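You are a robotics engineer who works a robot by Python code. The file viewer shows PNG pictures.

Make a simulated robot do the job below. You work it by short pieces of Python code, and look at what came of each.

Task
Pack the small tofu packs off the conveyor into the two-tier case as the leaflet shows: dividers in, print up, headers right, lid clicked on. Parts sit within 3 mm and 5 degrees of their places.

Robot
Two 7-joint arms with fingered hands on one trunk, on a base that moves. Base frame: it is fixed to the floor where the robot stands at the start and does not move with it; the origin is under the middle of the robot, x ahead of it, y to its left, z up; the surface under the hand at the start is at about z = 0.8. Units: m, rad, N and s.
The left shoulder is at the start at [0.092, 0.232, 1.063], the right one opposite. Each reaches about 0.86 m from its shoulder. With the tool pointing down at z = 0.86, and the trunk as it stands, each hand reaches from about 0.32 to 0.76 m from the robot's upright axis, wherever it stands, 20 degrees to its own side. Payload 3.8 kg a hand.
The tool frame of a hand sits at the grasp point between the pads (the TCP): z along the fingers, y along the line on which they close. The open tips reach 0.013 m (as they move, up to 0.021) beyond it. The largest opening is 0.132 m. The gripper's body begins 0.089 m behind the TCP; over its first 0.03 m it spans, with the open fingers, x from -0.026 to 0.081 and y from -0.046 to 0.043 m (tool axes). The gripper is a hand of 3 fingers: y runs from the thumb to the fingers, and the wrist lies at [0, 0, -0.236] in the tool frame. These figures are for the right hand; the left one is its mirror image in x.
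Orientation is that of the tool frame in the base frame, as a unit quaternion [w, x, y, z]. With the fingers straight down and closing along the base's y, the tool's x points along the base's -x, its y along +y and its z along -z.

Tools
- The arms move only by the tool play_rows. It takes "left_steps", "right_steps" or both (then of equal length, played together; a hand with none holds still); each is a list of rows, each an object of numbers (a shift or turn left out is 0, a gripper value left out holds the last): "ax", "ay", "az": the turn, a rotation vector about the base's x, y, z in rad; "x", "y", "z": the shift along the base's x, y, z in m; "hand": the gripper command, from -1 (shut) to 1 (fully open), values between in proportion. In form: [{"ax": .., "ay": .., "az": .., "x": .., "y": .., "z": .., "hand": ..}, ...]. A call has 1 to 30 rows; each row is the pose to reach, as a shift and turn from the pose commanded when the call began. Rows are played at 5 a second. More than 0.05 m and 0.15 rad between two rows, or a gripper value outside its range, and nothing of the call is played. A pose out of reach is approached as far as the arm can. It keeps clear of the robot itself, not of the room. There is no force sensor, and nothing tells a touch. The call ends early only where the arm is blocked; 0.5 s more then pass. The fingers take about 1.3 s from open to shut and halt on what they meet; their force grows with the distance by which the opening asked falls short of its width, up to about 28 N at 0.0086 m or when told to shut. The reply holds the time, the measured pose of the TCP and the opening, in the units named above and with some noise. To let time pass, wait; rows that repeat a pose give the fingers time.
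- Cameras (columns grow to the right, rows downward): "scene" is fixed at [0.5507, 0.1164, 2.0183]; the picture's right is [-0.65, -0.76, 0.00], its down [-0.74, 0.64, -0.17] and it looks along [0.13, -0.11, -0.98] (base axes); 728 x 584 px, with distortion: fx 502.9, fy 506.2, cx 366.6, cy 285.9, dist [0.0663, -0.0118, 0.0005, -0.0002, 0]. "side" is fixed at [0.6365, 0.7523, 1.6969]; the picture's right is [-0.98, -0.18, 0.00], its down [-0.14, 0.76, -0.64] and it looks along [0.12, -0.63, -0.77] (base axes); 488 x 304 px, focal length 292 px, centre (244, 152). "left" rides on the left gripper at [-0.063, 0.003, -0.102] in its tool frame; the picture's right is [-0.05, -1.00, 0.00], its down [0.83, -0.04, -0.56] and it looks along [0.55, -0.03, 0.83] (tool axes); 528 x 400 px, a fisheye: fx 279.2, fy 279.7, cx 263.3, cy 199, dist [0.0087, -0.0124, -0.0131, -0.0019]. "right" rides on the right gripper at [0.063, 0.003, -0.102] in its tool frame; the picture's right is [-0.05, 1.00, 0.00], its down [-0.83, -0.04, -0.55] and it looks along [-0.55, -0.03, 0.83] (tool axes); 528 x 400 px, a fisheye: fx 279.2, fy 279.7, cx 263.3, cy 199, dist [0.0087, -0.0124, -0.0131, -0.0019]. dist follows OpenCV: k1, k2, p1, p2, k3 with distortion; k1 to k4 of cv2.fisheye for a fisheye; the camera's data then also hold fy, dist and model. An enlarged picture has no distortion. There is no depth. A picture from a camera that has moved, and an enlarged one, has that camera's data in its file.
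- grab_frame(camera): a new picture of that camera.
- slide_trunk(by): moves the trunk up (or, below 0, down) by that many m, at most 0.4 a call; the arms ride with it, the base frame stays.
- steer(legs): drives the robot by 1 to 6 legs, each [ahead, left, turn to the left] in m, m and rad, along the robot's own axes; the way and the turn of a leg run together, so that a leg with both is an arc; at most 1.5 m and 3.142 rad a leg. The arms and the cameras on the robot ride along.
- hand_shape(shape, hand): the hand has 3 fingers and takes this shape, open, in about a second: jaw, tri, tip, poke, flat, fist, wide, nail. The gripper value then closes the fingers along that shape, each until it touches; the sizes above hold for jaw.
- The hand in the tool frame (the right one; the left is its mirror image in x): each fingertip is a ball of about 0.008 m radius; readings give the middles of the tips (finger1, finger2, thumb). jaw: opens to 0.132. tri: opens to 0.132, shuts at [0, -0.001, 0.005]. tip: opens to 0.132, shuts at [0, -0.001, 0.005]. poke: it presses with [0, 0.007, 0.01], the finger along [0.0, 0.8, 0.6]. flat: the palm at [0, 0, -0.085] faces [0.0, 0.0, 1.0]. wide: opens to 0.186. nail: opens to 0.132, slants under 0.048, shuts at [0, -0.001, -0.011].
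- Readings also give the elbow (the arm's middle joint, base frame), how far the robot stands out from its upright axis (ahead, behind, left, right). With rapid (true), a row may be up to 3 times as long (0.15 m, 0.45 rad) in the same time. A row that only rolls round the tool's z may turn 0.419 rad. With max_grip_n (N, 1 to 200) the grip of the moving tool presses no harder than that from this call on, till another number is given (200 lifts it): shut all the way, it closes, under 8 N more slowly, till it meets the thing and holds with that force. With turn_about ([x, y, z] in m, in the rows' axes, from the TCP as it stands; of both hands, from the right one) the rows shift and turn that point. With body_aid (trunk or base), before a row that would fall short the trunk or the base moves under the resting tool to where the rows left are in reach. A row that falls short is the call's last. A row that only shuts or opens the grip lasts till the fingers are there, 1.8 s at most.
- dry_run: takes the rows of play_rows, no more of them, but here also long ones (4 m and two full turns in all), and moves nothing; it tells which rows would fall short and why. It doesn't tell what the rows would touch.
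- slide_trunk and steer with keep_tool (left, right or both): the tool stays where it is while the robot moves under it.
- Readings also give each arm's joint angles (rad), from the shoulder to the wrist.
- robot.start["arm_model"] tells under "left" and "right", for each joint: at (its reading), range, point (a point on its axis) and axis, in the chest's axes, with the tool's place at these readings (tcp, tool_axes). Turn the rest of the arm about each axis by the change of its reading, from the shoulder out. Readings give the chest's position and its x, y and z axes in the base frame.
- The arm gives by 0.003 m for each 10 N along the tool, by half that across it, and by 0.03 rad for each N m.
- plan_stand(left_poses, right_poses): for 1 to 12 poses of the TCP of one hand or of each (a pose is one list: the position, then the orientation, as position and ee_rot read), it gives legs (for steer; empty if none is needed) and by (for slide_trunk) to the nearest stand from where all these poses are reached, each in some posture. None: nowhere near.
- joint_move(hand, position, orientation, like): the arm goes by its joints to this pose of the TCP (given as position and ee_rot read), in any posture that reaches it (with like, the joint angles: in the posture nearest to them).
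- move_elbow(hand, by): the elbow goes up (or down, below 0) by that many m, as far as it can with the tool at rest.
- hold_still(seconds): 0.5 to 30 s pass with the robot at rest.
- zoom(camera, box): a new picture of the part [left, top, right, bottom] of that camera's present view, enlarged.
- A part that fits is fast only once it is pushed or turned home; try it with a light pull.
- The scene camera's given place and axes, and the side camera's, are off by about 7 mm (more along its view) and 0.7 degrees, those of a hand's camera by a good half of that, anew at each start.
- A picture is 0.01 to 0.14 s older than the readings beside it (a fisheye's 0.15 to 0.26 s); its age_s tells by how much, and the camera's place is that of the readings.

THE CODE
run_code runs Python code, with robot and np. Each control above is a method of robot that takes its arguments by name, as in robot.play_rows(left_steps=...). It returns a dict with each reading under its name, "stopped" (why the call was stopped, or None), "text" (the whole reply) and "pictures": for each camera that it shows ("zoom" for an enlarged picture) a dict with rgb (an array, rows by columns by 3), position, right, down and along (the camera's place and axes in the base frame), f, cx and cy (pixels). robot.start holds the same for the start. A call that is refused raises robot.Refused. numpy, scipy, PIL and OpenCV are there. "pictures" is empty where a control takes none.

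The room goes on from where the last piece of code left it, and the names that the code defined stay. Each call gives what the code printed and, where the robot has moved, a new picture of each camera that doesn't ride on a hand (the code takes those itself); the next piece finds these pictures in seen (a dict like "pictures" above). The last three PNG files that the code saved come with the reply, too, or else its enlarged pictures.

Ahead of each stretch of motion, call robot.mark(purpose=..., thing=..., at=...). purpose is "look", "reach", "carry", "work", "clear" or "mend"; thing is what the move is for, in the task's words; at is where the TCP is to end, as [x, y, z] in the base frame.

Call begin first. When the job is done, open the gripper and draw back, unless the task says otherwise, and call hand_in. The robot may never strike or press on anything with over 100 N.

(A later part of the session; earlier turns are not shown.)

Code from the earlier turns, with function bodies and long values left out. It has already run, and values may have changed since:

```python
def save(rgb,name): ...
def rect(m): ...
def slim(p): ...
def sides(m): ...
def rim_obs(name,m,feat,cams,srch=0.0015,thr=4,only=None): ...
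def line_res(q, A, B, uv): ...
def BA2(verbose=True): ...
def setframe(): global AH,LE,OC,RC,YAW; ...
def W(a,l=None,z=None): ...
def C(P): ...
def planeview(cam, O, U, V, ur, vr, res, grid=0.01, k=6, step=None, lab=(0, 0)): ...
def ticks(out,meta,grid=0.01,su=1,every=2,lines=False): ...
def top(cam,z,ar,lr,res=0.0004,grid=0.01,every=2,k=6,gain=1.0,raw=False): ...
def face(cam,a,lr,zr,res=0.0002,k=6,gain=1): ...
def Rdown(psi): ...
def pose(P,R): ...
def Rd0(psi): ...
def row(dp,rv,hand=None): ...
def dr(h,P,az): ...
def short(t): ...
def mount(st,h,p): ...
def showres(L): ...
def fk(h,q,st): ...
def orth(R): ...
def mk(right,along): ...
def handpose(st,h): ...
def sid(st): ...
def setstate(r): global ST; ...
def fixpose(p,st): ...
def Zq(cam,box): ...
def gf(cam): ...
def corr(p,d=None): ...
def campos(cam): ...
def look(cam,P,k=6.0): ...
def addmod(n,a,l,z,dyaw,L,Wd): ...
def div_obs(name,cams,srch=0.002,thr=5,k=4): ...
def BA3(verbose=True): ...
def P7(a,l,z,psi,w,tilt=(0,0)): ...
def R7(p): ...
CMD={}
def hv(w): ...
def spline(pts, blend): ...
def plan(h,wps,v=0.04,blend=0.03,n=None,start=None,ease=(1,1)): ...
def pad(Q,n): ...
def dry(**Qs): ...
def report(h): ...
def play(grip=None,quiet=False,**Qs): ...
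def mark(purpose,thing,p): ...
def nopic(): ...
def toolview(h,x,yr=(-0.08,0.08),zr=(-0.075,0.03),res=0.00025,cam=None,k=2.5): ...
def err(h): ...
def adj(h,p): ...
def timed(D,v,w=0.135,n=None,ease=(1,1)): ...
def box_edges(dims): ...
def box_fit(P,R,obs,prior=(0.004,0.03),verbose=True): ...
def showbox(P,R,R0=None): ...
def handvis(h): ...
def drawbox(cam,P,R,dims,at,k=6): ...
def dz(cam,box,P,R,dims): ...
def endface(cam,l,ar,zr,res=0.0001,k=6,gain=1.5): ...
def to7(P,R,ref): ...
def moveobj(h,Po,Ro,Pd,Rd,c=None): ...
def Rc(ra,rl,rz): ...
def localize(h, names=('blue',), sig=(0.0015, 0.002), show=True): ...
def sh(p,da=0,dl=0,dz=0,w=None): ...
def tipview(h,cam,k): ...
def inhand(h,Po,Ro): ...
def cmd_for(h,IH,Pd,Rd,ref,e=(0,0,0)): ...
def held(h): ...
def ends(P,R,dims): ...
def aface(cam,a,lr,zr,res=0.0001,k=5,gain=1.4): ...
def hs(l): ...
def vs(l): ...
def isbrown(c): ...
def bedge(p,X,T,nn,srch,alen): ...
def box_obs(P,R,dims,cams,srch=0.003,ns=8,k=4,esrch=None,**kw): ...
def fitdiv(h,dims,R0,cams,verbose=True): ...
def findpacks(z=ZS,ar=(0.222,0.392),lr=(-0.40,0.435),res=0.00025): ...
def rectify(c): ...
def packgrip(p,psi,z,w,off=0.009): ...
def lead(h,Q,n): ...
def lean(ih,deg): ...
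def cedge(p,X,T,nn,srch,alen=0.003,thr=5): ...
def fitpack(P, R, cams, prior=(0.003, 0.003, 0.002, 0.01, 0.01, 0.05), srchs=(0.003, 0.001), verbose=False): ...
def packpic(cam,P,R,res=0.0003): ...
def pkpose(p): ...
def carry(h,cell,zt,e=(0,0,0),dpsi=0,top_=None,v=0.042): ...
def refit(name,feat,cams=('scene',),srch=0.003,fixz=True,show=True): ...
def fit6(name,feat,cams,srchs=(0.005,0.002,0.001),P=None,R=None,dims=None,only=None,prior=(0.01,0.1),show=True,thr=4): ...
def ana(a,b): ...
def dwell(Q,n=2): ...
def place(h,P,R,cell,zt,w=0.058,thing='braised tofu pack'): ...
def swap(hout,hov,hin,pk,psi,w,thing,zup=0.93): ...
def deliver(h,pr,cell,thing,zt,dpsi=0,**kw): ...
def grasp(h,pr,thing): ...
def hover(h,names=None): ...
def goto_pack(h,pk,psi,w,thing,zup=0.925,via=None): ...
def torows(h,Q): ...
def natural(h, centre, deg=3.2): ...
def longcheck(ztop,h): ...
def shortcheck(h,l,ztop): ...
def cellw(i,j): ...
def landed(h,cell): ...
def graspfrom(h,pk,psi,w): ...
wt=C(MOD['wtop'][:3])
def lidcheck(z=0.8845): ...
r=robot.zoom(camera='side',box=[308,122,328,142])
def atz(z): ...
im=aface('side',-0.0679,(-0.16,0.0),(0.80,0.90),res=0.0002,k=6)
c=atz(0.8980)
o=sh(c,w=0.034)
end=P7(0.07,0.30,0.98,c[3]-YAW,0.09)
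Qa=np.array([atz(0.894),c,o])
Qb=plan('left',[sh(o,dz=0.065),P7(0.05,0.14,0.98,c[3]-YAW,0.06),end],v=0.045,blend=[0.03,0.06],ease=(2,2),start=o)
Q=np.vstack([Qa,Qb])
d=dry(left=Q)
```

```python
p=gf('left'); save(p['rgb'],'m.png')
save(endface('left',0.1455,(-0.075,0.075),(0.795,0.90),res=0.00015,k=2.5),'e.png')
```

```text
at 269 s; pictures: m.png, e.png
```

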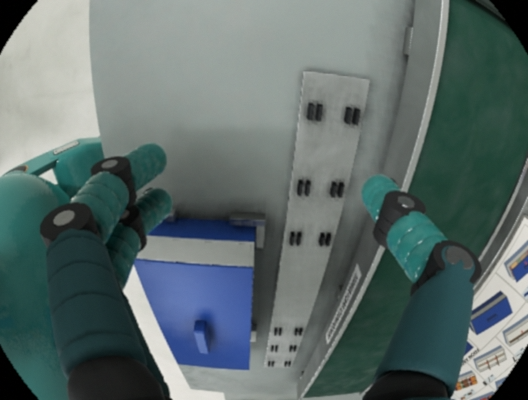

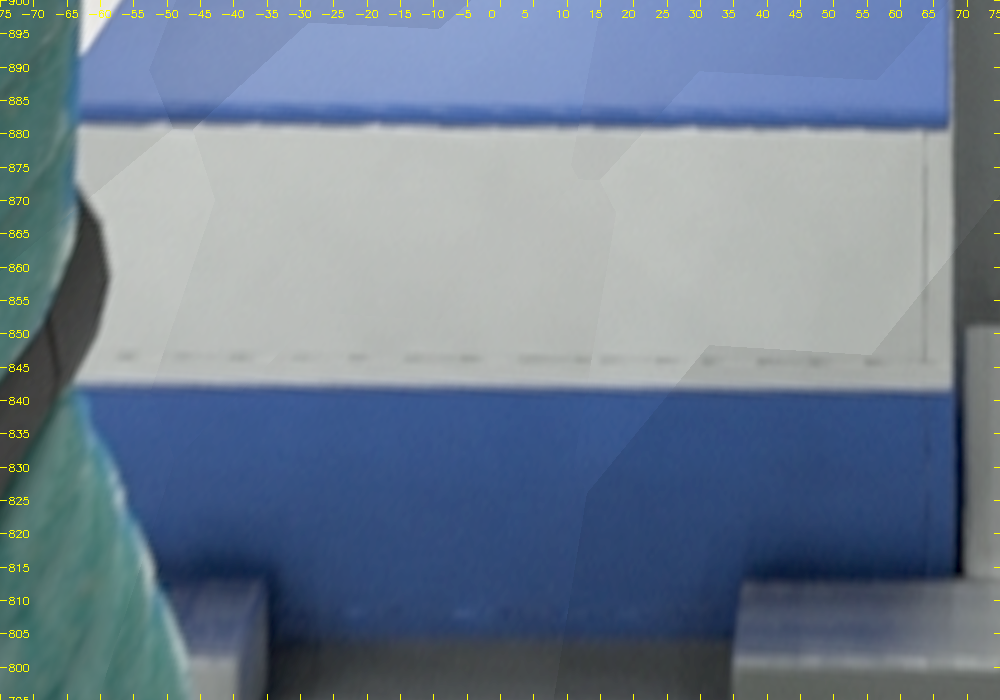

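Request:
hand_in()

```text
Handed in.
```

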